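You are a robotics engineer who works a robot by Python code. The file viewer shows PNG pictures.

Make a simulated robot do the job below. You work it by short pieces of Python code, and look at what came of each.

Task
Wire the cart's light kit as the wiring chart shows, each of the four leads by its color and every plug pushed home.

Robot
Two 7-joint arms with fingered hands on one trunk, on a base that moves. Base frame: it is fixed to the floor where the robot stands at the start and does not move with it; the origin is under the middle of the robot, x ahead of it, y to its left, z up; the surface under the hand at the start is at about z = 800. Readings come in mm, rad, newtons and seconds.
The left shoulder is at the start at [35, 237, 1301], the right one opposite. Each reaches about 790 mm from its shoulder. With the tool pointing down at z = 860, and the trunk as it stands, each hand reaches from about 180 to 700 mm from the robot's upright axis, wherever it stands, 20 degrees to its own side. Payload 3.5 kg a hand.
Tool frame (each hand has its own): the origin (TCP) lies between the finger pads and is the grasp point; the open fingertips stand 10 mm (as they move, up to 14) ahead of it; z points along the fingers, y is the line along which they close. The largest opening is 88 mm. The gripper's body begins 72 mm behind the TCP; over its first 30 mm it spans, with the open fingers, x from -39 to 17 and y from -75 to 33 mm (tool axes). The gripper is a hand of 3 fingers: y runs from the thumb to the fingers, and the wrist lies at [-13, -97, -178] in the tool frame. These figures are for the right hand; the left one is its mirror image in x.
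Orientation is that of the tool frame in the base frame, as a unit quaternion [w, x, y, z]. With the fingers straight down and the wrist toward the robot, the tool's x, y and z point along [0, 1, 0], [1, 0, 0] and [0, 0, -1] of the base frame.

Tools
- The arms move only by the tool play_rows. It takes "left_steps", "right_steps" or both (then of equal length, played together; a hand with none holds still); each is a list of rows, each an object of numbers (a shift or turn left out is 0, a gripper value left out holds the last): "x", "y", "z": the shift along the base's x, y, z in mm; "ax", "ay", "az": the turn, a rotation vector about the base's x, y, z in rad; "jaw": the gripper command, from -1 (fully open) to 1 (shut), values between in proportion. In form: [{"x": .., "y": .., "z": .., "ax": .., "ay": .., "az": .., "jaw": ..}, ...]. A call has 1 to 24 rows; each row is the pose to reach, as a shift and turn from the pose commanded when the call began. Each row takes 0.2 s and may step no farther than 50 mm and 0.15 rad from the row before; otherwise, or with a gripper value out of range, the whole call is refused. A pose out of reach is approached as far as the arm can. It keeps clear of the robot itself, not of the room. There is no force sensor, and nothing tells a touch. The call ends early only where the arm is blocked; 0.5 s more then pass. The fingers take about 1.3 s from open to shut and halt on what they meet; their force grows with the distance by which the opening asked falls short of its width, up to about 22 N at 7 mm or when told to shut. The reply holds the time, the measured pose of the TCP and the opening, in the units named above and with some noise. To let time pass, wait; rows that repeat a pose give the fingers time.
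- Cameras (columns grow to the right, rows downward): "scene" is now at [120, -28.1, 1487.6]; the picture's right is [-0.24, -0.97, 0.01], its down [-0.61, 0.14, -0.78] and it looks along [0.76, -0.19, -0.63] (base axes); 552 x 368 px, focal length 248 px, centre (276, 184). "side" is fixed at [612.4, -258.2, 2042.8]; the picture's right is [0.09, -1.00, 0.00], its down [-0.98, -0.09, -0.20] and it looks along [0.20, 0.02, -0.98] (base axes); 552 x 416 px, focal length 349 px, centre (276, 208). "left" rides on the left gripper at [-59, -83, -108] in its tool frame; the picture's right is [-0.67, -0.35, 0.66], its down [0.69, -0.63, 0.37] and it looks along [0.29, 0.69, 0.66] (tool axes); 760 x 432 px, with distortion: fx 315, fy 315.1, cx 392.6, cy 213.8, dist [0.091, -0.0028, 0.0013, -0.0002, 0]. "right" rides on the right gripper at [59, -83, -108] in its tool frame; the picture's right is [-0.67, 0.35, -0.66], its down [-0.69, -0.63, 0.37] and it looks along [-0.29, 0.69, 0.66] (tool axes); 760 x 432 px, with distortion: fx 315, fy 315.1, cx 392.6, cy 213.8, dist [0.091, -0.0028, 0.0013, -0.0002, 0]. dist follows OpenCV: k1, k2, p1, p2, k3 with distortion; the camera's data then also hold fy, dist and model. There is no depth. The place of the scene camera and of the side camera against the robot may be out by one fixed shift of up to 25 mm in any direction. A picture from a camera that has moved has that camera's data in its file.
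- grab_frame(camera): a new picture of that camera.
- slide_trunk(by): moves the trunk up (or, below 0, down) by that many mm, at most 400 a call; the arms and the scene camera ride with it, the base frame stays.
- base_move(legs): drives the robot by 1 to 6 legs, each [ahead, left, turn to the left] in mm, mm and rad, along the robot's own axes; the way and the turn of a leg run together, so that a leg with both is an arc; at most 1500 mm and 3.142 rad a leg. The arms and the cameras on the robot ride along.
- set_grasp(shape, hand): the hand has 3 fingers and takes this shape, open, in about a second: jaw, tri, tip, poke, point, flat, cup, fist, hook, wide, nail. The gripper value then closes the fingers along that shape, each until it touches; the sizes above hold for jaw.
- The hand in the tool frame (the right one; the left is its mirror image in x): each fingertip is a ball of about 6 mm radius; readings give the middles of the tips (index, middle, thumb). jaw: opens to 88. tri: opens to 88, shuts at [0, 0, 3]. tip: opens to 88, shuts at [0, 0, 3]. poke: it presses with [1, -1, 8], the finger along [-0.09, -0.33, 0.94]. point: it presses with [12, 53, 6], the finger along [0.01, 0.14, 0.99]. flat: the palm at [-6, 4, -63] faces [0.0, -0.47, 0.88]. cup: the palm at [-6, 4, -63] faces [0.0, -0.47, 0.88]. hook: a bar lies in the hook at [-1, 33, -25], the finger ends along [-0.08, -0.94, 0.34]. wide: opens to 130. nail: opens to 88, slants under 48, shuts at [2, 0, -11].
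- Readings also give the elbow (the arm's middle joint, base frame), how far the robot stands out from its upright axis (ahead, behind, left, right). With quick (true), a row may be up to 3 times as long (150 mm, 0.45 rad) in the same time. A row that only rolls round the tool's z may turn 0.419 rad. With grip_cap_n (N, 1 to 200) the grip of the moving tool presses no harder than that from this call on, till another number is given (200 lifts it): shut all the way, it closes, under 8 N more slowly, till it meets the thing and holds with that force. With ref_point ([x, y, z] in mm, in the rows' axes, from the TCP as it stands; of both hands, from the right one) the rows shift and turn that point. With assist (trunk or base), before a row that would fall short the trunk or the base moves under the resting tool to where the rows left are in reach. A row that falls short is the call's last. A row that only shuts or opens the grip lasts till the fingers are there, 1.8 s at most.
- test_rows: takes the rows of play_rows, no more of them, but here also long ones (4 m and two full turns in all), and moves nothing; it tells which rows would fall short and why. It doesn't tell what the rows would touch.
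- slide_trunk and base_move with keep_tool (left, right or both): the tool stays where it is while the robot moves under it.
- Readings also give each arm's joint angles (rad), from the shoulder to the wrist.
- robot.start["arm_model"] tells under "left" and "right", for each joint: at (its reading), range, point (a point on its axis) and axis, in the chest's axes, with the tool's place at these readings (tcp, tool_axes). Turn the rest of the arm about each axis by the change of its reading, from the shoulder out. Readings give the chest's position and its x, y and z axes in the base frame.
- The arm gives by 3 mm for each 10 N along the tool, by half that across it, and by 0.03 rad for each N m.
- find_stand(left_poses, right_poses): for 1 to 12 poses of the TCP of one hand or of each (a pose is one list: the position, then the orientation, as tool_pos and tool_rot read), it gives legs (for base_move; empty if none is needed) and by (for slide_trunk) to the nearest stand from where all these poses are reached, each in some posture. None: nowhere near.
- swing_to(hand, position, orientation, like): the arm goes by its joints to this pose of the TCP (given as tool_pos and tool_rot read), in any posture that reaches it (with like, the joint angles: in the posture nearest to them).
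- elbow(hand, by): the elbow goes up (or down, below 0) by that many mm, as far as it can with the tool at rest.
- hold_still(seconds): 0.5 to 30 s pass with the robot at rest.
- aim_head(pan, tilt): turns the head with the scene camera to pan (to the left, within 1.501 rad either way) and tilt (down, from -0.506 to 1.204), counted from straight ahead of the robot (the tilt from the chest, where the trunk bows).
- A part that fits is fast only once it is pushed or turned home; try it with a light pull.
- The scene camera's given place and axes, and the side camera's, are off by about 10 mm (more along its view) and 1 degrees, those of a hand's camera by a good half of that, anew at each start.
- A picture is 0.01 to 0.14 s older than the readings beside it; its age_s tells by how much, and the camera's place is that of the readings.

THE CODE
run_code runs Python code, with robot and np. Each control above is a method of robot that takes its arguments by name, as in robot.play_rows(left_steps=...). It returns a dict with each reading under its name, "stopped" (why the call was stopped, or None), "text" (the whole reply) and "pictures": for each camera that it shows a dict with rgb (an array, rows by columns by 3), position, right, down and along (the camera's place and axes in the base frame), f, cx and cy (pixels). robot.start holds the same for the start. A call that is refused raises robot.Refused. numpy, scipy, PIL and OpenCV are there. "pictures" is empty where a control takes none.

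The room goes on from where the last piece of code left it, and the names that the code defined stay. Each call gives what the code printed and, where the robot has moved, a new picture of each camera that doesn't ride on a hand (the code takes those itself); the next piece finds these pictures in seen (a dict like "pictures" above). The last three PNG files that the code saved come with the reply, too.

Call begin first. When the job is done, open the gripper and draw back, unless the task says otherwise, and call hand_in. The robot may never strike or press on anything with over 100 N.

Request:
begin()

```text
The code runs in /workdir/runs/start0.
time: 0.0
left_tool_pos: [498.3, 96.2, 1160.5]
left_tool_rot: [0.0, 0.707, 0.707, 0.0]
left_grip_width: 87.8
left_shape: jaw
left_fingertips: [[-5.8, 49.3, 2.2], [9.1, 49.9, 2.9], [0.3, -50.0, 1.0]]
left_joint angles: [1.159, 0.698, -0.773, 1.909, 1.546, -2.166, 1.887]
left_elbow: [305.3, 359.4, 1234.0]
right_tool_pos: [427.4, -250.3, 1089.5]
right_tool_rot: [0.0, 0.707, 0.707, 0.0]
right_grip_width: 87.7
right_shape: jaw
right_fingertips: [[4.9, 48.6, 2.3], [-9.4, 49.9, 3.0], [0.1, -50.2, 0.6]]
right_joint angles: [0.454, 0.038, 0.213, 2.257, 1.215, -2.74, 1.119]
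right_elbow: [169.9, -242.4, 1025.8]
trunk travel left (down, up): [-365.0, 90.0]
robot x, y, heading: [4.7, -3.4, 0.002]
stands out: [562.0, 230.0, 429.0, 317.0]
chest position: [-20.1, -0.1, 1289.5]
chest axes: [[0.9997, 0.0, -0.0252], [0.0, 1.0, 0.0], [0.0252, 0.0, 0.9997]]
head pan, tilt: [-0.239, 0.654]
at 0 s; pictures: scene, side
```

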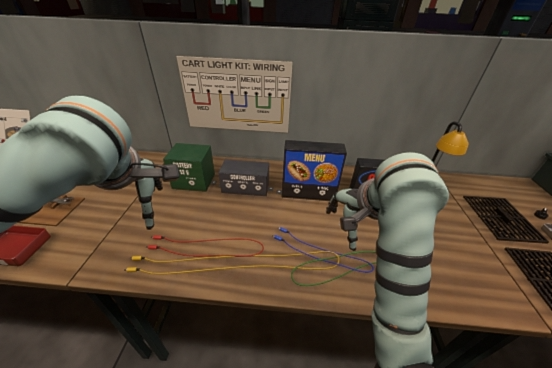

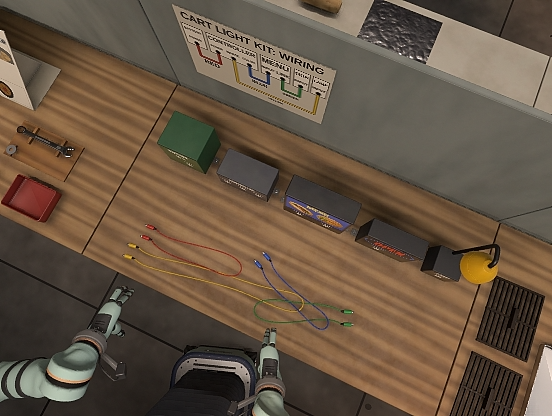

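```python
import cv2, json
from PIL import Image
print(robot.start.keys())
print(robot.start['arm_model'])
def save(name,rgb,scale=1,crop=None):
    im=Image.fromarray(np.asarray(rgb).astype(np.uint8))
    if crop: im=im.crop(crop)
    if scale!=1: im=im.resize((int(im.width*scale),int(im.height*scale)),Image.LANCZOS)
    im.save(name)
r=robot.grab_frame(camera='left'); print({k:v for k,v in r['pictures']['left'].items() if k!='rgb'})
save('l.png',r['pictures']['left']['rgb'],1.5)
r=robot.grab_frame(camera='right')
save('r.png',r['pictures']['right']['rgb'],1.5)
r=robot.grab_frame(camera='scene')
save('s.png',r['pictures']['scene']['rgb'],4,(130,40,480,300))
print(r['text'])
```

```text
dict_keys(['stopped', 'text', 'time', 'left_tool_pos', 'left_tool_rot', 'left_grip_width', 'left_shape', 'left_fingertips', 'left_joint angles', 'left_elbow', 'right_tool_pos', 'right_tool_rot', 'right_grip_width', 'right_shape', 'right_fingertips', 'right_joint angles', 'right_elbow', 'trunk travel left (down, up)', 'robot x, y, heading', 'stands out', 'chest position', 'chest axes', 'head pan, tilt', 'pictures', 'arm_model'])
{'left': {'at': [1.15942, 0.69831, -0.77248, 1.90939, 1.54601, -2.16613, 1.8874], 'range': [[-1.15192, 2.96706], [-0.40143, 2.56563], [-2.56563, 2.56563], [0.03491, 2.51327], [-2.86234, 2.86234], [-2.86234, 2.86234], [-3.00197, 3.00197]], 'point': [[37.0, 173.0, 1.1], [55.2, 236.9, 12.6], [131.6, 280.2, -8.7], [325.2, 358.8, -48.6], [373.7, 282.9, -15.8], [417.0, 109.5, 60.8], [451.2, 109.6, 17.8]], 'axis': [[0.0007, -0.9553, -0.2955], [0.3978, -0.2709, 0.8766], [-0.8454, -0.4795, 0.2355], [-0.0223, -0.4088, -0.9124], [-0.2226, 0.8917, -0.3941], [-0.9555, 0.269, -0.1208], [-0.6225, -0.0005, 0.7826]], 'slides': [False, False, False, False, False, False, False], 'tcp':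 [518.5, 96.9, -114.4], 'tool_axes': [[-0.0007, 1.0, 0.0], [0.9997, 0.0007, 0.0262], [0.0261, 0.0001, -0.9997]]}, 'right': {'at': [0.45379, 0.03805, 0.21276, 2.25758, 1.2151, -2.73964, 1.11893], 'range': [[-1.15192, 2.96706], [-0.40143, 2.56563], [-2.56563, 2.56563], [0.03491, 2.51327], [-2.86234, 2.86234], [-2.86234, 2.86234], [-3.00197, 3.00197]], 'point': [[37.0, -173.0, 1.1], [45.7, -239.8, 3.1], [84.2, -240.6, -78.7], [199.9, -245.0, -257.1], [265.0, -252.0, -187.0], [348.1, -263.3, -11.7], [382.3, -263.3, -54.7]], 'axis': [[-0.0007, -0.9553, 0.2955], [-0.8978, -0.1296, -0.4209], [0.4255, -0.0092, -0.9049], [-0.0788, -0.9965, -0.0269], [0.4274, -0.0582, 0.9022], [0.9211, -0.378, 0.0937], [0.6226, 0.0, -0.7825]], 'slides': [False, False, False, False, False, False, False], 'tcp': [449.6, -250.6, -186.9], 'tool_axes': [[-0.0001, 1.0, -0.0001], [0.9997, 0.0001, 0.0263], [0.0263, -0.0001, -0.9997]]}}
{'position': array([ 413.2,   39.1, 1267.8]), 'right': array([-0.3495, -0.6698, -0.6552]), 'down': array([-0.6316,  0.6849, -0.3632]), 'along': array([ 0.692 ,  0.287 , -0.6625]), 'f': 315.0, 'cx': 392.6, 'cy': 213.8, 'fy': 315.1, 'dist': array([ 0.091 , -0.0028,  0.0013, -0.0002,  0.    ]), 'model': 'radial', 'age_s': 0.039}
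taken
at 0 s; pictures: l.png, r.png, s.png
```

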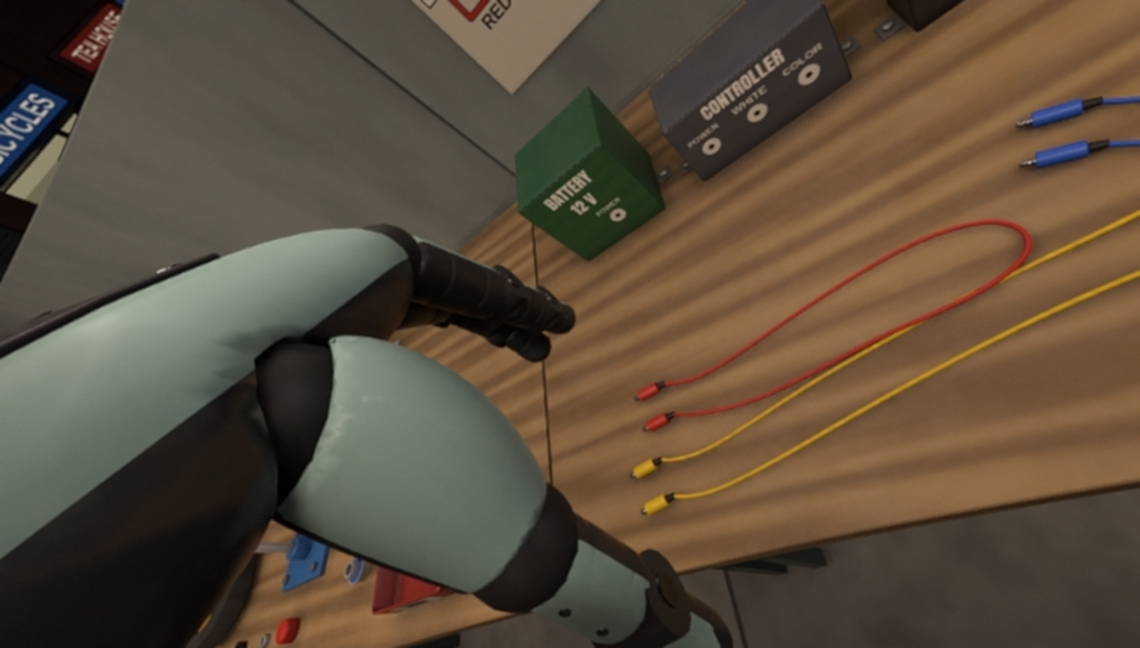

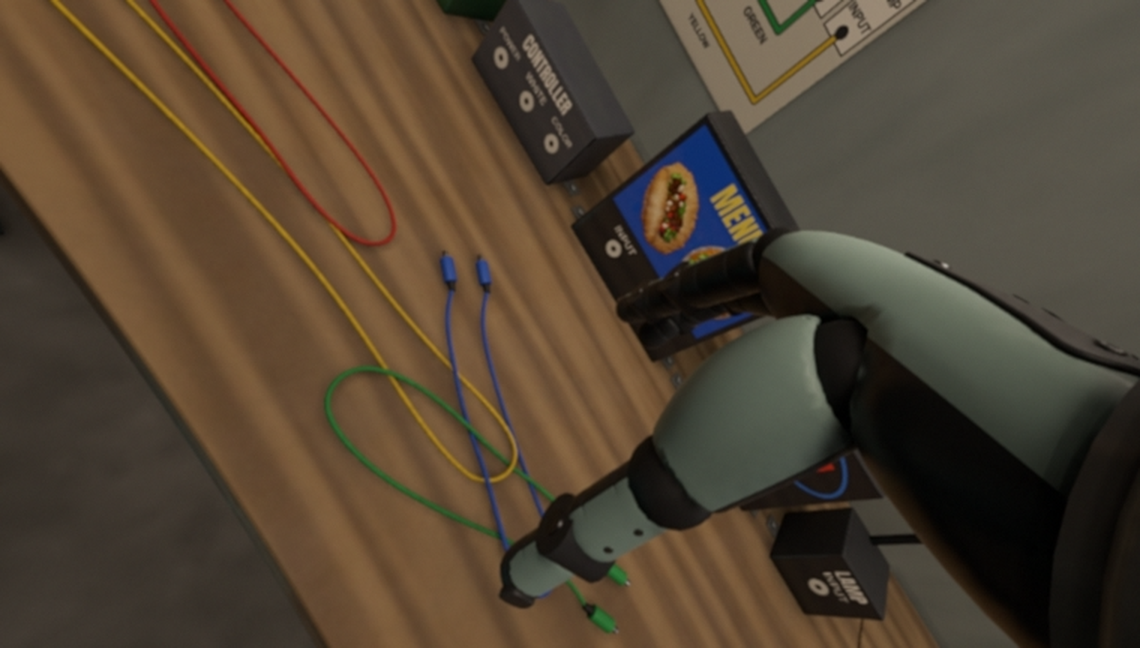

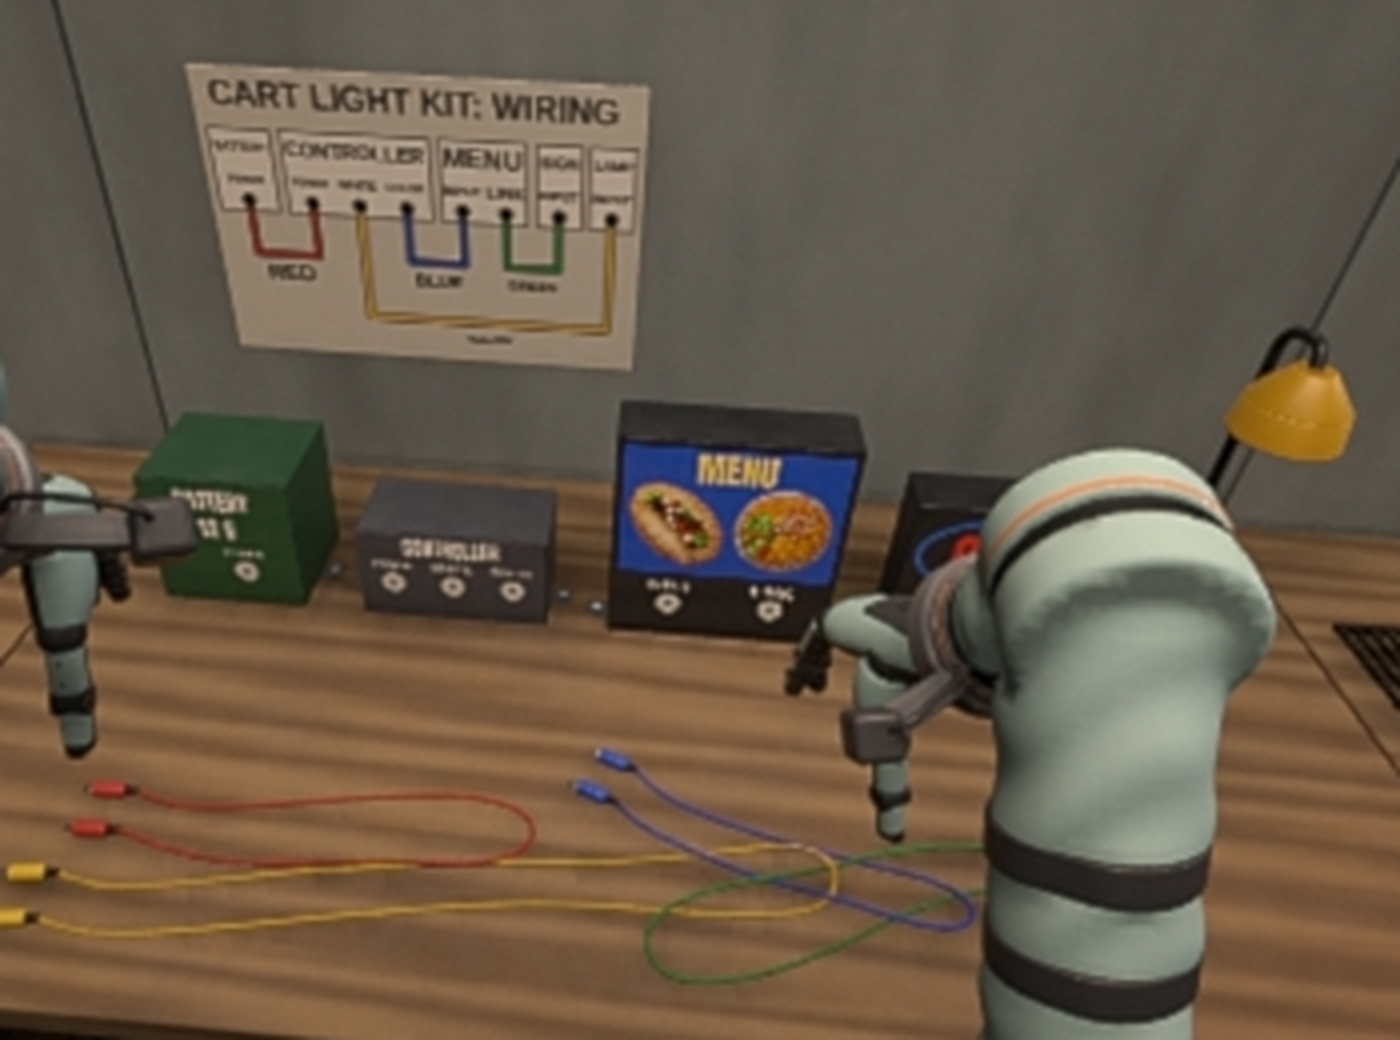

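```python
from scipy.spatial.transform import Rotation as Rot
def grab(c):
    return robot.grab_frame(camera=c)['pictures'][c]
def ray(p,u,v):
    K=np.array([[p['f'],0,p['cx']],[0,p.get('fy',p['f']),p['cy']],[0,0,1.]])
    if 'dist' in p and p['dist'] is not None:
        xy=cv2.undistortPoints(np.array([[[u,v]]],float),K,np.array(p['dist'],float))[0,0]
    else: xy=[(u-p['cx'])/p['f'],(v-p['cy'])/p['f']]
    d=np.array(p['right'])*xy[0]+np.array(p['down'])*xy[1]+np.array(p['along'])
    return np.array(p['position'],float),d/np.linalg.norm(d)
def onz(p,u,v,z=800):
    o,d=ray(p,u,v); return o+d*(z-o[2])/d[2]
def proj(p,P):
    P=np.atleast_2d(np.array(P,float))-np.array(p['position'])
    c=np.stack([P@np.array(p['right']),P@np.array(p['down']),P@np.array(p['along'])],1)
    K=np.array([[p['f'],0,p['cx']],[0,p.get('fy',p['f']),p['cy']],[0,0,1.]])
    dist=np.array(p['dist'],float) if p.get('dist') is not None else np.zeros(5)
    return cv2.projectPoints(c,np.zeros(3),np.zeros(3),K,dist)[0][:,0]
def tri(rays):
    A=np.zeros((3,3));b=np.zeros(3)
    for o,d in rays:
        M=np.eye(3)-np.outer(d,d);A+=M;b+=M@o
    P=np.linalg.solve(A,b)
    return P,[np.linalg.norm(np.cross(P-o,d)) for o,d in rays]
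np.set_printoptions(precision=2,suppress=True)
L0=grab('left');R0=grab('right');S0=grab('scene');D0=grab('side')
for n,(a,b) in dict(pw=((711,146),(501,57)),wh=((757,112),(526,101)),co=((809,74),(551,144))).items():
    print(n,tri([ray(L0,a[0]/1.5,a[1]/1.5),ray(R0,b[0]/1.5,b[1]/1.5)]))
print('blue1',tri([ray(L0,1057/1.5,113/1.5),ray(R0,484/1.5,272/1.5)]))
print('blue2',tri([ray(L0,1062/1.5,154/1.5),ray(R0,448/1.5,271/1.5)]))
for n,uv in dict(red1=(151,227),red2=(146,238),y1=(133,246),y2=(128,257),b1=(267,256),b2=(258,264),g1=(347,312),g2=(346,324),edge1=(84,253),edge2=(420,408),bat=(205,172),ctl=(268,201),menu=(340,232),lamp=(448,282),wall1=(178,84),wall2=(497,221)).items():
    print(n,onz(D0,*uv))
save('d.png',D0['rgb'],3,(90,90,520,400))
```

```text
pw (array([965.69, -52.29, 816.57]), [np.float64(9.547803878188448), np.float64(9.547803878188384)])
wh (array([ 939.38, -113.39,  819.97]), [np.float64(8.446762663377585), np.float64(8.44676266337778)])
co (array([ 916.32, -173.82,  821.17]), [np.float64(8.142277622854312), np.float64(8.142277622854305)])
blue1 (array([ 687.52, -221.68,  798.34]), [np.float64(8.809252823780012), np.float64(8.809252823779971)])
blue2 (array([ 657.7 , -195.27,  795.38]), [np.float64(8.25169458232907), np.float64(8.251694582329113)])
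red1 [760.27 206.46 800.  ]
red2 [719.38 217.9  800.  ]
y1 [687.05 259.34 800.  ]
y2 [647.07 270.33 800.  ]
b1 [ 693.69 -219.08  800.  ]
b2 [ 663.04 -190.1   800.  ]
g1 [ 527.94 -509.96  800.  ]
g2 [ 488.35 -508.39  800.  ]
edge1 [647.3  428.15 800.  ]
edge2 [ 248.46 -760.46  800.  ]
bat [982.39  39.46 800.  ]
ctl [ 892.78 -204.19  800.  ]
menu [ 801.82 -472.11  800.  ]
lamp [ 659.41 -856.07  800.  ]
wall1 [1331.34  191.65  800.  ]
wall2 [  891.55 -1035.     800.  ]
at 0 s; pictures: d.png
```

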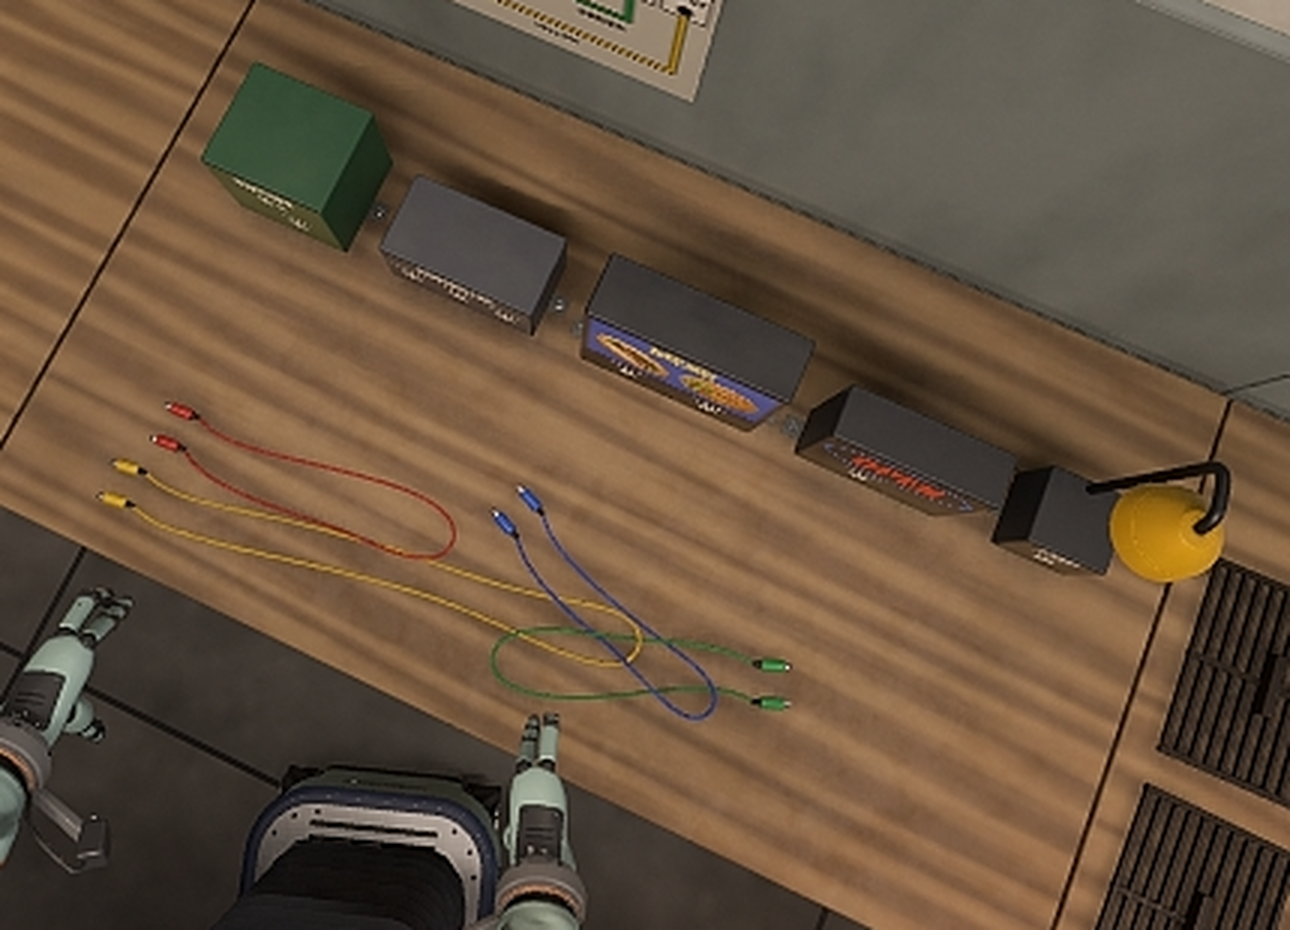

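```python
ang=-0.325
N=np.array([np.cos(ang),np.sin(ang),0]);T=np.array([-np.sin(ang),np.cos(ang),0]);Z=np.array([0,0,1.])
def W(a,b,z): return a*N+b*T+z*Z
def tb(P): return np.array([P@N,P@T,P[2]])
def q2R(q): return Rot.from_quat([q[1],q[2],q[3],q[0]]).as_matrix()
def R2q(R):
    q=Rot.from_matrix(R).as_quat(); return [float(q[3]),float(q[0]),float(q[1]),float(q[2])]
def dirv(deg): # heading relative to table normal, + = left
    a=np.radians(deg); return N*np.cos(a)+T*np.sin(a)
def gR(hand,deg,tilt=0,roll=0):
    d=dirv(deg);t=np.radians(tilt)
    z=-Z*np.cos(t)+d*np.sin(t); x=d*np.cos(t)+Z*np.sin(t)
    if hand=='right': x=-x
    R=np.stack([x,np.cross(z,x),z],1)
    return Rot.from_rotvec(d*np.radians(roll)).as_matrix()@R
def pose(P,R): return [float(x) for x in P]+R2q(R)
for tilt in (0,25):
    print(robot.find_stand(left_poses=[pose(W(655,437,808),gR('left',90,tilt)),pose(W(527,462,808),gR('left',90,tilt)),pose(W(905,384,835),gR('left',0,tilt)),pose(W(910,257,835),gR('left',0,tilt))]))
for z in (300,400,500,600,700): print(z,tb(onz(D0,222,348,z)),tb(onz(D0,172,380,z)),tb(onz(D0,256,385,z)))
r=robot.aim_head(pan=-0.33,tilt=1.2)
print(r['text'])
```

```text
{'stopped': None, 'text': 'legs: [[300.0, 0.0, 0.0], [0.0, 0.0, -1.047]]\nby: -200.0', 'legs': [[300.0, 0.0, 0.0], [0.0, 0.0, -1.047]], 'by': -200.0, 'pictures': {}}
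{'stopped': None, 'text': 'legs: [[300.0, -150.0, 0.0], [0.0, 0.0, -0.524]]\nby: -200.0', 'legs': [[300.0, -150.0, 0.0], [0.0, 0.0, -0.524]], 'by': -200.0, 'pictures': {}}
300 [274.81  58.74 300.  ] [ 55.7  210.75 300.  ] [ 192.26 -154.36  300.  ]
400 [297.07  52.55 400.  ] [ 90.54 195.84 400.  ] [ 219.26 -148.32  400.  ]
500 [319.33  46.36 500.  ] [125.37 180.93 500.  ] [ 246.25 -142.28  500.  ]
600 [341.59  40.17 600.  ] [160.2  166.02 600.  ] [ 273.25 -136.24  600.  ]
700 [363.85  33.98 700.  ] [195.04 151.1  700.  ] [ 300.25 -130.21  700.  ]
time: 1.4
left_tool_pos: [498.7, 96.5, 1161.0]
left_tool_rot: [0.0, 0.707, 0.707, 0.0]
left_grip_width: 87.8
left_shape: jaw
left_fingertips: [[-5.8, 49.3, 2.2], [9.1, 49.9, 2.9], [0.3, -50.0, 1.0]]
left_joint angles: [1.161, 0.698, -0.771, 1.908, 1.548, -2.166, 1.885]
left_elbow: [304.5, 359.9, 1234.4]
right_tool_pos: [427.8, -250.1, 1089.8]
right_tool_rot: [0.0, 0.707, 0.707, 0.0]
right_grip_width: 87.7
right_shape: jaw
right_fingertips: [[4.9, 48.6, 2.3], [-9.4, 49.9, 3.0], [0.1, -50.2, 0.6]]
right_joint angles: [0.456, 0.037, 0.213, 2.257, 1.216, -2.744, 1.121]
right_elbow: [172.7, -242.2, 1027.6]
trunk travel left (down, up): [-365.0, 90.0]
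robot x, y, heading: [4.7, -3.4, 0.002]
stands out: [562.0, 230.0, 429.0, 317.0]
chest position: [-20.1, -0.1, 1289.5]
chest axes: [[0.9997, 0.0, -0.0253], [0.0, 1.0, 0.0], [0.0253, 0.0, 0.9997]]
head pan, tilt: [-0.328, 1.199]
at 1 s; pictures: scene, side
```

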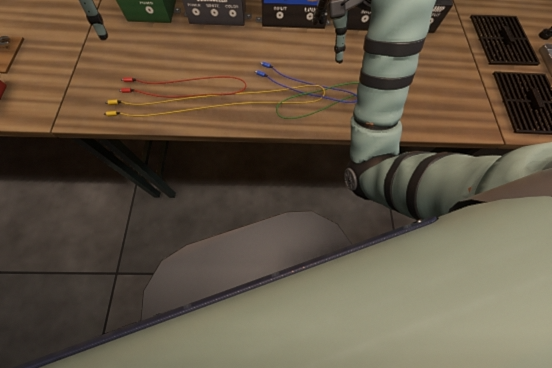

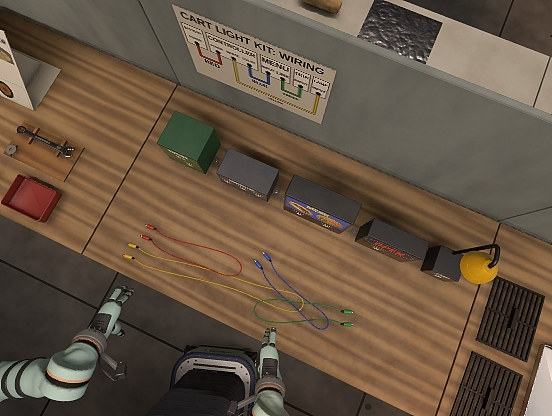

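```python
p=seen['scene']
print('feet',tb(onz(p,157,195,0)),tb(onz(p,170,196,0)))
for z in (150,250,350): print('base',z,onz(p,300,211,z),onz(p,165,260,z),onz(p,143,300,z))
print('edge',tb(onz(p,50,133)),tb(onz(p,300,146)),tb(onz(p,500,144)))
r=robot.base_move(legs=[[0,0,ang-0.002]])
print(r['text'])
D=grab('side');save('d.png',D['rgb'],4,(60,260,360,416))
```

```text
feet [523.47 706.57   0.  ] [517.08 627.43   0.  ]
base 150 [ 322.35 -254.46  150.  ] [304.67 466.98 150.  ] [158.72 596.76 150.  ]
base 250 [ 302.75 -236.44  250.  ] [286.44 428.91 250.  ] [151.84 548.59 250.  ]
base 350 [ 283.15 -218.42  350.  ] [268.22 390.83 350.  ] [144.97 500.42 350.  ]
edge [463.12 655.32 800.  ] [420.97 -74.94 800.  ] [ 428.07 -660.5   800.  ]
time: 2.7
left_tool_pos: [502.6, -66.3, 1159.7]
left_tool_rot: [-0.001, 0.811, 0.585, 0.001]
left_grip_width: 87.8
left_shape: jaw
left_fingertips: [[-5.8, 49.3, 2.2], [9.1, 49.9, 2.9], [0.3, -50.0, 1.0]]
left_joint angles: [1.161, 0.698, -0.773, 1.908, 1.546, -2.166, 1.888]
left_elbow: [402.4, 245.4, 1234.2]
right_tool_pos: [326.5, -373.9, 1089.6]
right_tool_rot: [-0.001, 0.81, 0.586, 0.0]
right_grip_width: 87.7
right_shape: jaw
right_fingertips: [[4.9, 48.6, 2.3], [-9.4, 49.9, 3.0], [0.1, -50.2, 0.6]]
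right_joint angles: [0.454, 0.038, 0.215, 2.257, 1.216, -2.74, 1.119]
right_elbow: [87.9, -285.1, 1026.9]
trunk travel left (down, up): [-365.0, 90.0]
robot x, y, heading: [1.2, 3.0, -0.318]
stands out: [562.0, 265.0, 428.0, 319.0]
chest position: [-18.8, 5.9, 1289.6]
chest axes: [[0.9486, -0.3156, -0.0252], [0.3157, 0.9489, 0.0006], [0.0237, -0.0086, 0.9997]]
head pan, tilt: [-0.328, 1.199]
at 3 s; pictures: scene, side, d.png
```

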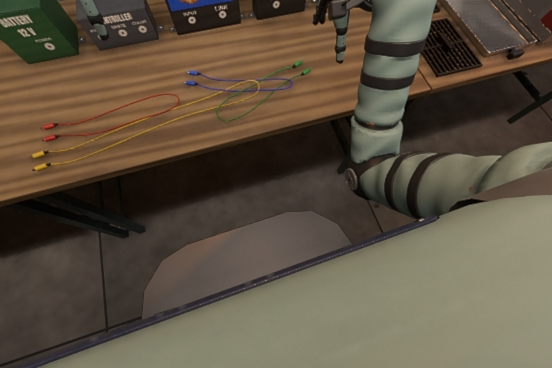

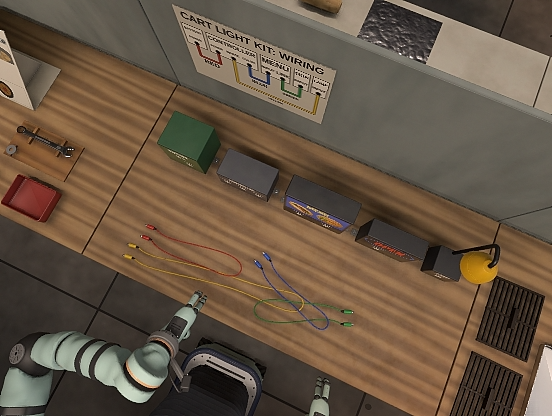

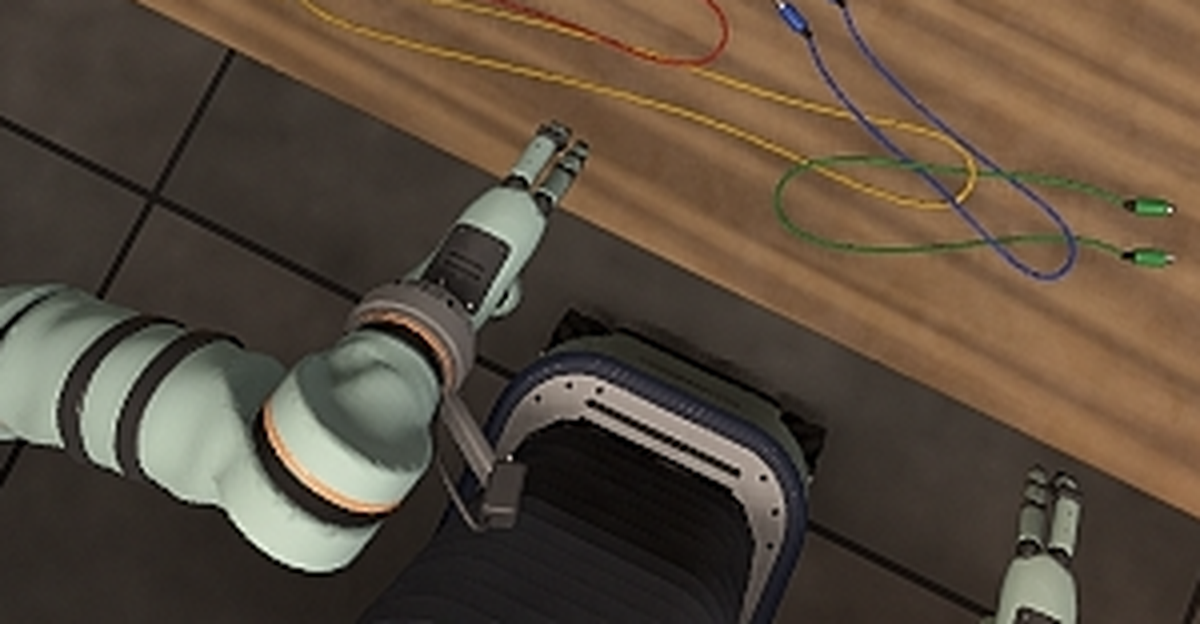

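```python
def st(r):
    for k in ('left','right'):
        print(k,'tb',tb(np.array(r[k+'_tool_pos'])),'w',r[k+'_grip_width'],'q',r[k+'_joint angles'],'elb',tb(np.array(r[k+'_elbow'])))
    x=r['robot x, y, heading'];print('base',tb(np.array([x[0],x[1],0]))[:2],x[2],'chest',tb(np.array(r['chest position'])),'pitch',np.degrees(np.arcsin(-np.array(r['chest axes'])[2][0]/1)) ,r['chest axes'],r['trunk travel left (down, up)'],r['stands out'],'stopped',r['stopped'],'t',r['time'])
r=robot.slide_trunk(by=-120);st(r)
r=robot.aim_head(pan=0,tilt=0.8);
```

```text
left tb [ 496.98   98.76 1040.8 ] w 87.8 q [1.532, 0.948, -1.138, 2.046, 1.616, -1.861, 2.007] elb [ 326.55  385.03 1198.1 ]
right tb [ 429.27 -250.86  971.6 ] w 87.7 q [0.461, 0.674, -0.061, 2.374, 1.518, -2.443, 1.564] elb [ 180.93 -413.89  954.4 ]
base [0.27 3.26] -0.318 chest [   9.08   -0.95 1167.5 ] pitch -6.51134809505075 [[0.9421, -0.3133, -0.1196], [0.3156, 0.9489, 0.0003], [0.1134, -0.038, 0.9928]] [-245.0, 210.0] [561.0, 265.0, 448.0, 487.0] stopped None t 4.7
at 6 s; pictures: scene, side
```

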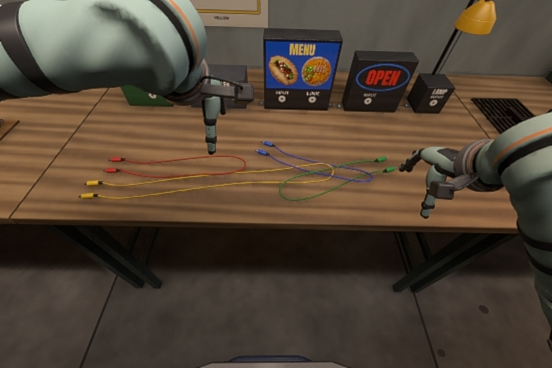

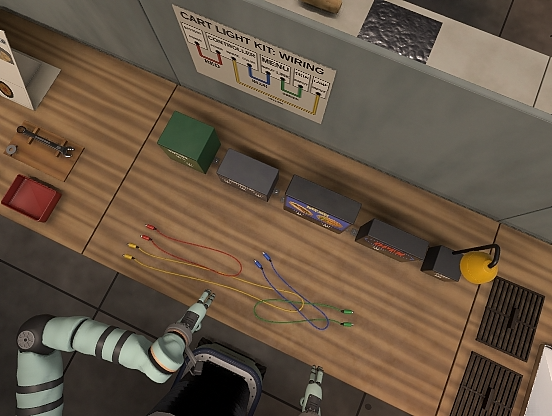

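```python
from scipy.optimize import least_squares
AM=robot.start['arm_model']
last=r
def fk(hand,q,full=False):
    m=AM[hand];R=np.eye(3);t=np.zeros(3);pts=[]
    for i in range(7):
        ax=np.array(m['axis'][i]);ax/=np.linalg.norm(ax);p=np.array(m['point'][i])
        pts.append(R@p+t)
        Ri=Rot.from_rotvec(ax*(q[i]-m['at'][i])).as_matrix()
        t=R@(p-Ri@p)+t;R=R@Ri
    P=R@np.array(m['tcp'])+t;RR=R@np.array(m['tool_axes']).T
    return (P,RR,pts) if full else (P,RR)
def chest(r): return np.array(r['chest position']),np.array(r['chest axes']).T
for h in ('left','right'):
    c,C=chest(last);P,RR=fk(h,last[h+'_joint angles'])
    print(c+C@P,last[h+'_tool_pos'],np.degrees(Rot.from_matrix((C@RR).T@q2R(last[h+'_tool_rot'])).magnitude()))
def ik(hand,P,R,c,C,q0=None,n=12):
    m=AM[hand];rg=np.array(m['range']);Pc=C.T@(P-c);Rc=C.T@R;out=[]
    rng=np.random.default_rng(0)
    for k in range(n):
        s=np.array(q0) if (k==0 and q0 is not None) else rg[:,0]+(rg[:,1]-rg[:,0])*rng.uniform(.15,.85,7)
        s=np.clip(s,rg[:,0]+.02,rg[:,1]-.02)
        mid=rg.mean(1);hw=(rg[:,1]-rg[:,0])/2
        def f(q):
            p,rr=fk(hand,q);return np.r_[p-Pc,200*Rot.from_matrix(Rc.T@rr).as_rotvec(),2*((q-mid)/hw)**3]
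        so=least_squares(f,s,bounds=(rg[:,0]+.01,rg[:,1]-.01),max_nfev=60)
        e=np.linalg.norm(so.fun[:6])
        out.append((e,np.min(np.minimum(so.x-rg[:,0],rg[:,1]-so.x)),so.x))
    out.sort(key=lambda o:(o[0]>1,-o[1] if o[0]<=1 else o[0]));return out
p=seen['scene']
print([tb(onz(p,*uv,0)) for uv in [(140,287),(158,288),(398,292),(415,290)]])
print([tb(onz(p,*uv,800)) for uv in [(12,218),(276,223),(500,227),(115,159),(110,171),(93,183),(87,196),(266,143),(261,152)]])
print([tb(onz(p,276,357,z)) for z in (200,300,400,500,600)])
save('s.png',p['rgb'],2)
```

```text
[ 501.27  -65.58 1042.75] [502.9, -65.6, 1040.5] 0.21037229237086158
[ 323.78 -373.29  971.21] [326.0, -373.2, 969.2] 0.1942039167312311
[array([505.87, 702.14,   0.  ]), array([501.33, 608.02,   0.  ]), array([ 486.63, -618.65,    0.  ]), array([ 496.61, -708.34,    0.  ])]
[array([458.61, 651.61, 800.  ]), array([447.2 ,   1.51, 800.  ]), array([ 438.42, -536.16,  800.  ]), array([656.9 , 476.44, 800.  ]), array([610.68, 472.23, 800.  ]), array([567.75, 501.07, 800.  ]), array([524.81, 497.44, 800.  ]), array([726.16,  33.69, 800.  ]), array([687.13,  47.65, 800.  ])]
[array([204.74,   0.76, 200.  ]), array([200.66,   0.71, 300.  ]), array([196.59,   0.66, 400.  ]), array([192.51,   0.61, 500.  ]), array([188.43,   0.56, 600.  ])]
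at 6 s; pictures: s.png
```

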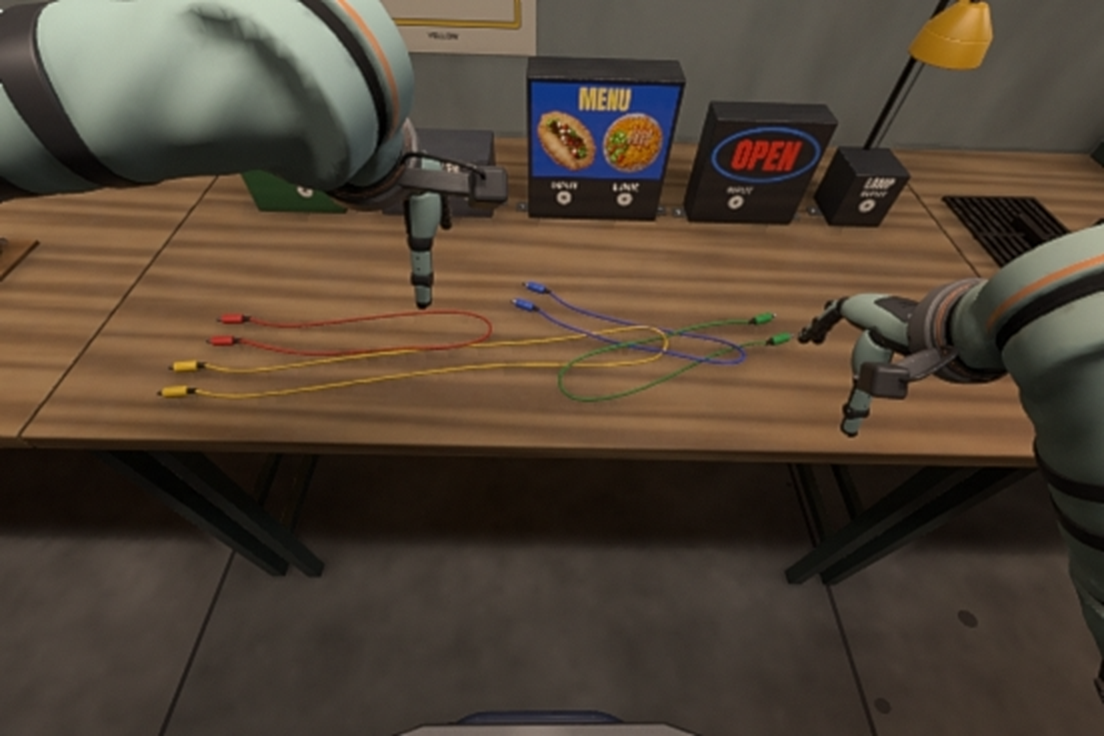

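```python
def chest_at(a,b,da,z,pitch,yaw=0):
    Rz=Rot.from_rotvec([0,0,ang+yaw]).as_matrix()
    return W(a,b,z)+Rz@np.array([da,0,0]),Rz@Rot.from_rotvec([0,np.radians(pitch),0]).as_matrix()
c,C=chest_at(210,150,9,1167,6.9)
for name,P,deg in [('red1',W(655,460,808),90),('y2',W(525,480,808),90),('bat',W(905,400,838),0),('pw',W(905,270,838),0),('wh',W(905,200,838),0),('co',W(905,130,838),0)]:
    for tilt in (0,20):
        o=ik('left',P,gR('left',deg,tilt),c,C,n=5)[0]
        el=c+C@fk('left',o[2],True)[2][3]
        print(name,tilt,round(o[0],1),round(o[1],2),o[2],tb(el))
```

```text
red1 0 0.0 0.46 [ 0.48  1.27 -0.81  2.06  0.81 -1.11  1.42] [ 359.3   661.65 1071.29]
red1 20 0.0 0.44 [ 0.34  0.9  -0.57  2.07  0.7  -1.72  1.27] [350.79 609.95 975.86]
y2 0 0.0 0.13 [-0.23  1.3  -0.34  2.38  0.6  -1.09  1.39] [ 227.91  678.29 1075.31]
y2 20 0.0 0.08 [-0.2   0.83 -0.31  2.43  0.5  -1.7   1.12] [201.9  607.05 959.55]
bat 0 56.7 0.16 [ 1.4   0.51 -1.68  0.2  -0.89  1.4   0.91] [ 566.01  434.34 1101.52]
bat 20 16.9 0.16 [ 1.37  0.52 -1.66  0.2  -0.73  1.24  0.7 ] [ 562.54  439.47 1092.29]
pw 0 50.7 0.16 [ 1.46  0.32 -1.71  0.2  -0.85  1.27  1.11] [ 569.61  375.   1100.27]
pw 20 9.9 0.17 [ 1.43  0.32 -1.65  0.2  -0.78  1.09  0.94] [ 567.36  375.85 1092.12]
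wh 0 55.2 0.16 [ 1.48  0.22 -1.65  0.2  -0.9   1.18  1.23] [ 566.59  342.59 1099.99]
wh 20 14.8 0.16 [ 1.45  0.2  -1.58  0.2  -0.88  0.98  1.08] [ 564.05  340.5  1092.21]
co 0 65.2 0.16 [ 1.5   0.12 -1.59  0.2  -0.95  1.07  1.36] [ 560.23  311.39 1099.92]
co 20 26.0 0.16 [ 1.48  0.09 -1.58  0.2  -0.9   0.86  1.23] [ 556.72  306.56 1092.42]
at 6 s; pictures: none, as the robot has not moved
```

```python
def cur(h): return np.array(last[h+'_tool_pos'],float),q2R(last[h+'_tool_rot'])
def upd(r):
    global last
    if 'left_tool_pos' in r: last=r
    if r.get('stopped'): print('STOPPED',r['stopped'])
    return r
def row(d,rv,jaw=None):
    o=dict(x=float(d[0]),y=float(d[1]),z=float(d[2]),ax=float(rv[0]),ay=float(rv[1]),az=float(rv[2]))
    if jaw is not None:o['jaw']=float(jaw)
    return o
def rel(h,d=(0,0,0),rv=(0,0,0),jaw=None,step=25,rstep=0.1,hold=0,test=False,**kw):
    d=np.array(d,float);rv=np.array(rv,float)
    n=int(max(1,np.ceil(np.linalg.norm(d)/step),np.ceil(np.linalg.norm(rv)/rstep)))
    if test:
        n=min(n,24);return robot.test_rows(**{h+'_steps':[row(d*(i+1)/n,rv*(i+1)/n) for i in range(n)]})['text']
    k=int(np.ceil((n+hold)/24));m=int(np.ceil(n/k))
    for j in range(k):
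        rows=[row(d/k*(i+1)/m,rv/k*(i+1)/m,jaw) for i in range(m)]
        if j==k-1: rows+= [rows[-1]]*min(hold,24-m)
        r=upd(robot.play_rows(**{h+'_steps':rows},**kw))
        if r['stopped']: break
        if 'short' in r['text']: print(r['text'][:400]); break
    return r
def goto(h,P,R=None,**kw):
    p0,R0=cur(h)
    rv=np.zeros(3) if R is None else Rot.from_matrix(R@R0.T).as_rotvec()
    r=rel(h,np.array(P)-p0,rv,**kw)
    if kw.get('test'): return r
    p1,R1=cur(h)
    e=np.linalg.norm(p1-P);er=0 if R is None else np.degrees(Rot.from_matrix(R@R1.T).magnitude())
    if e>2.5 or er>1: print('goto err',h,tb(p1-P),er)
    return r
upd(robot.hold_still(seconds=0.5))
print(goto('right',W(380,-330,1000),gR('right',20,0),test=True))
goto('right',W(380,-330,1000),gR('right',20,0));st(last)
p=grab('right');save('r.png',p['rgb'],1.5)
```

```text
every row is in reach
right fingertips at the last pose, as now bent (base frame): [[247.0, -384.0, 1000.0], [261.0, -383.0, 999.0], [254.0, -483.0, 1001.0]]
goto err right [-0.68 -0.9   3.2 ] 0.39915525915047445
left tb [ 497.65   97.4  1041.7 ] w 87.8 q [1.531, 0.946, -1.138, 2.042, 1.614, -1.859, 2.005] elb [ 326.55  385.03 1198.1 ]
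right tb [ 379.32 -330.9  1003.2 ] w 87.7 q [0.527, 1.183, -0.061, 1.819, 2.834, -2.323, -0.387] elb [ 171.33 -503.77 1072.4 ]
base [0.18 3.23] -0.318 chest [   8.35   -0.67 1169.6 ] pitch -6.499814673390346 [[0.9421, -0.3132, -0.1196], [0.3156, 0.9489, 0.0009], [0.1132, -0.0386, 0.9928]] [-245.0, 210.0] [562.0, 265.0, 447.0, 580.0] stopped None t 11.4
at 11 s; pictures: scene, side, r.png
```

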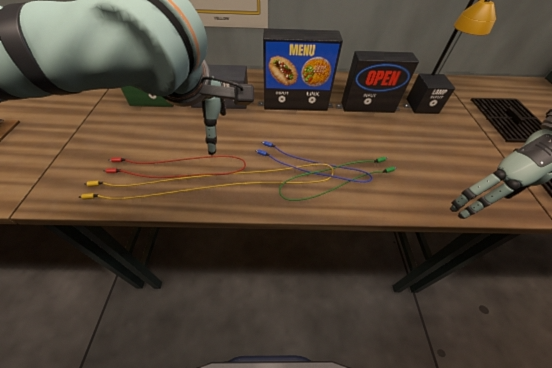

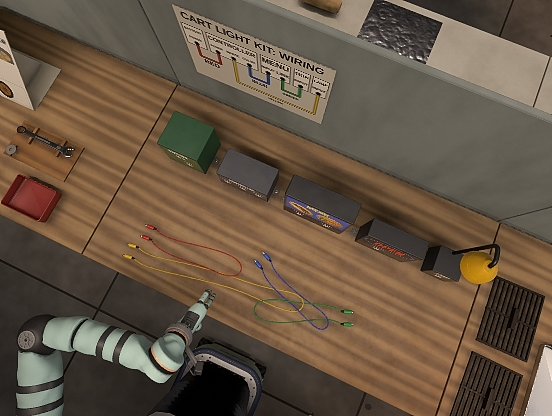

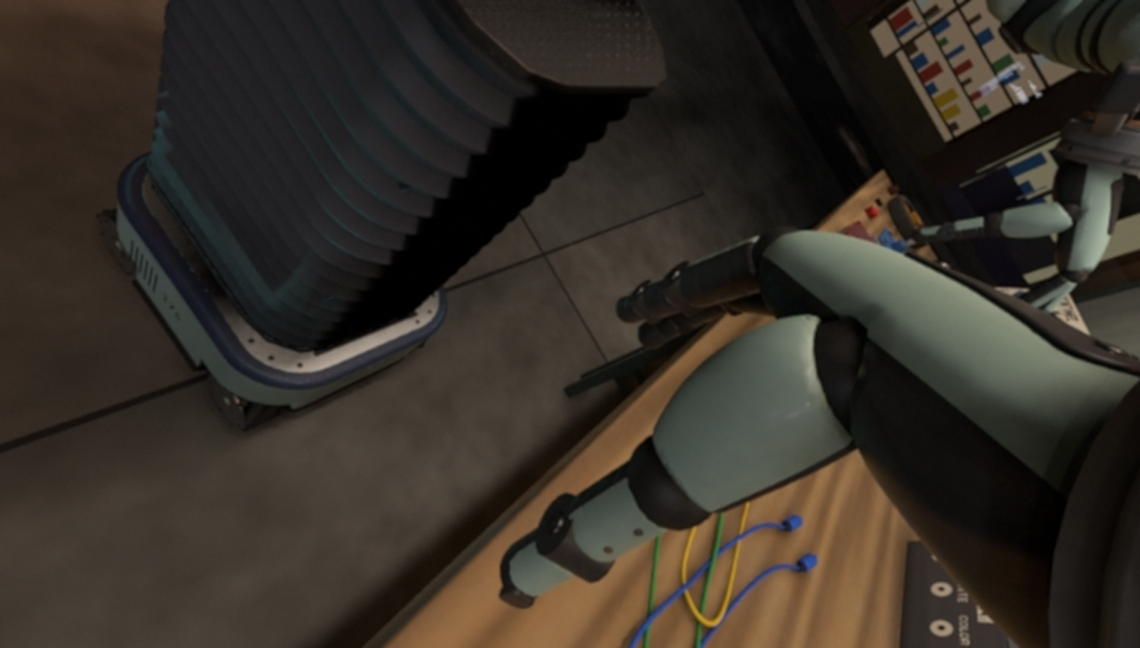

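```python
def onb(p,u,v,b):
    o,d=ray(p,u,v); return tb(o+d*(b-o@T)/(d@T))
for b in (80,110,140):
    print(b,[onb(p,u/1.5,v/1.5,b) for u,v in [(660,88),(620,125),(550,185),(480,255),(420,305)]])
    print(-b,[onb(p,u/1.5,v/1.5,-b) for u,v in [(535,90),(470,175),(400,265),(320,345)]])
print([tb(onz(p,u/1.5,v/1.5,800)) for u,v in [(385,645),(600,410),(880,175)]])
print([tb(onz(p,u/1.5,v/1.5,0)) for u,v in [(245,430),(570,392),(100,215)]])
```

```text
80 [array([197.65,  80.  , 918.29]), array([196.96,  80.  , 859.08]), array([191.62,  80.  , 730.89]), array([197.1 ,  80.  , 541.56]), array([191.17,  80.  , 327.26])]
-80 [array([175.62, -80.  , 887.6 ]), array([179.78, -80.  , 770.75]), array([187.48, -80.  , 583.48]), array([179.17, -80.  , 266.71])]
110 [array([188.55, 110.  , 906.92]), array([187.81, 110.  , 844.22]), array([182.16, 110.  , 708.49]), array([187.97, 110.  , 508.  ]), array([181.68, 110.  , 281.08])]
-110 [array([ 190.79, -110.  ,  906.81]), array([ 194.59, -110.  ,  800.  ]), array([ 201.63, -110.  ,  628.81]), array([ 194.04, -110.  ,  339.25])]
140 [array([179.45, 140.  , 895.55]), array([178.67, 140.  , 829.37]), array([172.7 , 140.  , 686.08]), array([178.83, 140.  , 474.44]), array([172.2, 140. , 234.9])]
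-140 [array([ 205.96, -140.  ,  926.03]), array([ 209.4 , -140.  ,  829.24]), array([ 215.78, -140.  ,  674.14]), array([ 208.9 , -140.  ,  411.79])]
[array([ 452.31, -351.17,  800.  ]), array([ 441.28, -124.39,  800.  ]), array([ 515.02, 1903.14,  800.  ])]
[array([ 222.11, -158.83,    0.  ]), array([560.7 , 586.83,   0.  ]), array([-237.54, -151.73,    0.  ])]
at 11 s; pictures: none, as the robot has not moved
```

```python
r=upd(robot.slide_trunk(by=-80,keep_tool='both'));st(r)
p=grab('right');save('r.png',p['rgb'],1.5)
```

```text
left tb [ 496.73   98.89 1041.3 ] w 87.8 q [1.602, 0.972, -1.117, 2.063, 1.696, -1.902, 2.03] elb [ 333.49  390.74 1194.2 ]
right tb [ 378.27 -330.62 1004.6 ] w 87.7 q [0.581, 1.374, -0.159, 1.848, 2.864, -2.122, -0.545] elb [ 165.22 -522.29 1104.  ]
base [0.18 3.23] -0.318 chest [  15.94   -1.91 1147.1 ] pitch -7.816449008614412 [[0.9391, -0.3122, -0.1436], [0.3156, 0.9489, 0.0009], [0.136, -0.0462, 0.9896]] [-223.0, 231.0] [561.0, 265.0, 448.0, 593.0] stopped None t 12.5
at 13 s; pictures: scene, side, r.png
```

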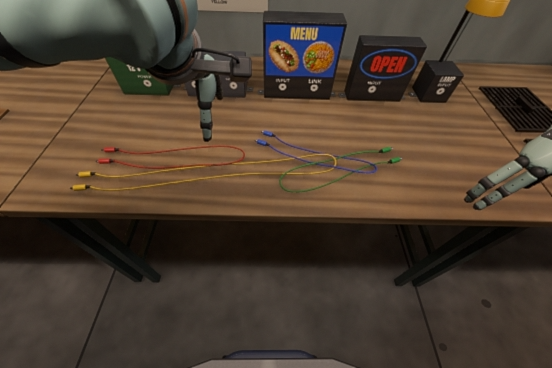

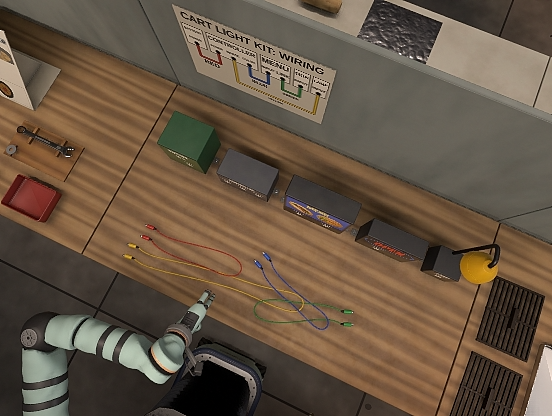

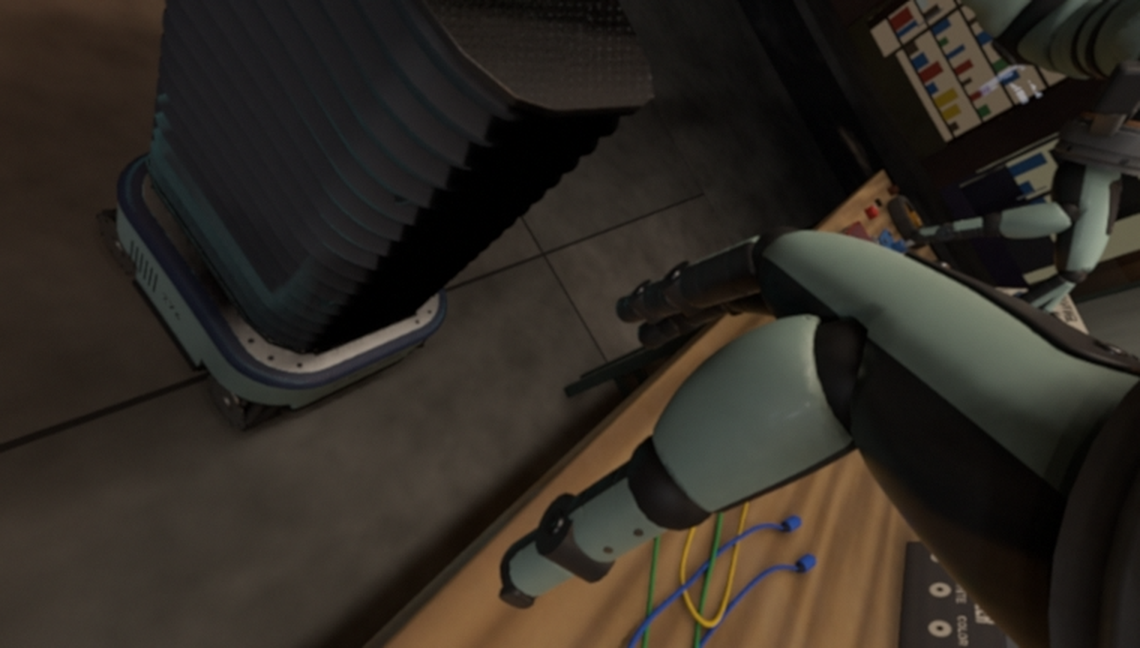

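```python
def chz(z): return np.interp(z,[1050,1147,1169,1289.5],[52,16,8.5,-20]),np.interp(z,[1050,1147,1169,1289.5],[14.5,8.3,6.9,1.45])
import time
t0=time.time()
for (a,b,yaw,z) in [(195,120,-0.5,1147),(195,120,-0.5,1080),(195,150,-0.7,1120),(220,100,0,1060)]:
    da,pi=chz(z);c,C=chest_at(a,b,da,z,pi,yaw);print('---',a,b,yaw,z)
    for name,P,deg in [('red1',W(655,460,808),90),('y2',W(525,480,808),90),('blue',W(690,40,808),60),('bat',W(915,400,838),0),('pw',W(915,270,838),0),('co',W(915,130,838),0)]:
        for tilt in (15,):
            o=ik('left',P,gR('left',deg,tilt),c,C,n=3,q0=[0.8,0.9,-0.8,1.5,0.5,-1.3,1.3])[0]
            el=c+C@fk('left',o[2],True)[2][3]
            print(name,tilt,round(o[0],1),round(o[1],2),o[2],tb(el))
print(time.time()-t0)
```

```text
--- 195 120 -0.5 1147
red1 15 0.0 0.18 [ 1.13 -0.1   2.13  2.34  0.43 -1.82 -1.09] [548.39 140.27 958.92]
y2 15 2.5 0.01 [-1.14  2.1  -0.36  2.5  -0.02 -1.5   2.99] [ 543.48  521.21 1233.52]
blue 15 0.0 0.5 [ 0.79  0.74 -0.96  2.01  0.91 -1.99  1.71] [610.23 345.47 970.76]
bat 15 0.0 0.73 [ 0.85  1.38 -1.11  0.77 -0.9   1.26  0.82] [ 611.39  473.88 1108.95]
pw 15 0.0 1.05 [ 0.99  1.34 -1.2   1.08 -0.98  0.93  1.27] [ 627.4   451.98 1117.28]
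co 15 0.0 1.06 [ 1.15  1.11 -1.22  1.09 -1.28  0.83  1.68] [ 656.37  383.06 1100.13]
--- 195 120 -0.5 1080
red1 15 0.1 0.02 [ 1.55  0.28  2.25  2.49  0.22 -1.99 -1.45] [ 661.85  159.34 1004.92]
y2 15 21.3 0.01 [ 2.53  1.59  1.95  2.5  -0.47 -1.54 -2.99] [ 579.5   480.35 1220.14]
blue 15 0.1 0.29 [ 1.16  0.95 -1.14  2.23  1.27 -2.13  2.04] [678.04 332.4  989.31]
bat 15 0.0 0.93 [ 0.83  1.63 -1.    1.04 -0.88  1.24  0.94] [ 605.08  497.74 1092.27]
pw 15 0.0 1.01 [ 1.02  1.56 -1.07  1.32 -1.07  0.98  1.41] [ 626.25  474.84 1089.65]
co 15 0.0 1.15 [ 1.29  1.33 -1.24  1.35 -1.33  0.86  1.85] [ 668.55  408.88 1077.7 ]
--- 195 150 -0.7 1120
red1 15 0.1 0.05 [ 0.99  0.06  2.19  2.47  0.67 -2.14 -0.85] [570.68 152.11 898.37]
y2 15 6.7 0.01 [ 1.95  1.83  2.4   2.5  -0.28 -1.74 -2.99] [ 609.69  490.06 1203.46]
blue 15 0.0 0.31 [ 0.74  0.93 -0.86  2.2   1.1  -2.19  1.97] [663.88 336.1  965.55]
bat 15 0.0 0.83 [ 0.28  1.74 -0.82  1.09 -0.49  1.08  0.79] [ 625.87  490.88 1144.56]
pw 15 0.0 0.87 [ 0.64  1.69 -0.99  1.36 -0.75  0.78  1.29] [ 645.39  468.5  1141.85]
co 15 0.0 1.08 [ 1.05  1.48 -1.23  1.4  -1.17  0.67  1.85] [ 684.44  406.84 1119.92]
--- 220 100 0 1060
red1 15 0.0 0.13 [ 0.25  1.42 -0.21  2.38  1.12 -1.6   1.38] [359.56 633.42 996.49]
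y2 15 36.4 0.01 [-1.14  1.64  0.81  2.5   0.87 -1.    1.35] [ 266.36  632.9  1125.66]
blue 15 0.0 0.61 [ 1.65  0.45 -1.44  1.9   1.27 -1.81  1.84] [ 628.04  340.75 1025.04]
bat 15 0.0 0.55 [ 1.53  0.89 -1.25  0.58 -1.3   1.51  0.92] [ 596.4   472.54 1041.81]
pw 15 0.0 0.84 [ 1.56  0.8  -1.25  0.87 -1.35  1.24  1.35] [ 607.31  448.78 1041.24]
co 15 0.0 0.74 [ 1.66  0.52 -1.31  0.77 -1.4   1.12  1.59] [ 628.77  361.05 1041.36]
22.50331401824951
at 13 s; pictures: none, as the robot has not moved
```

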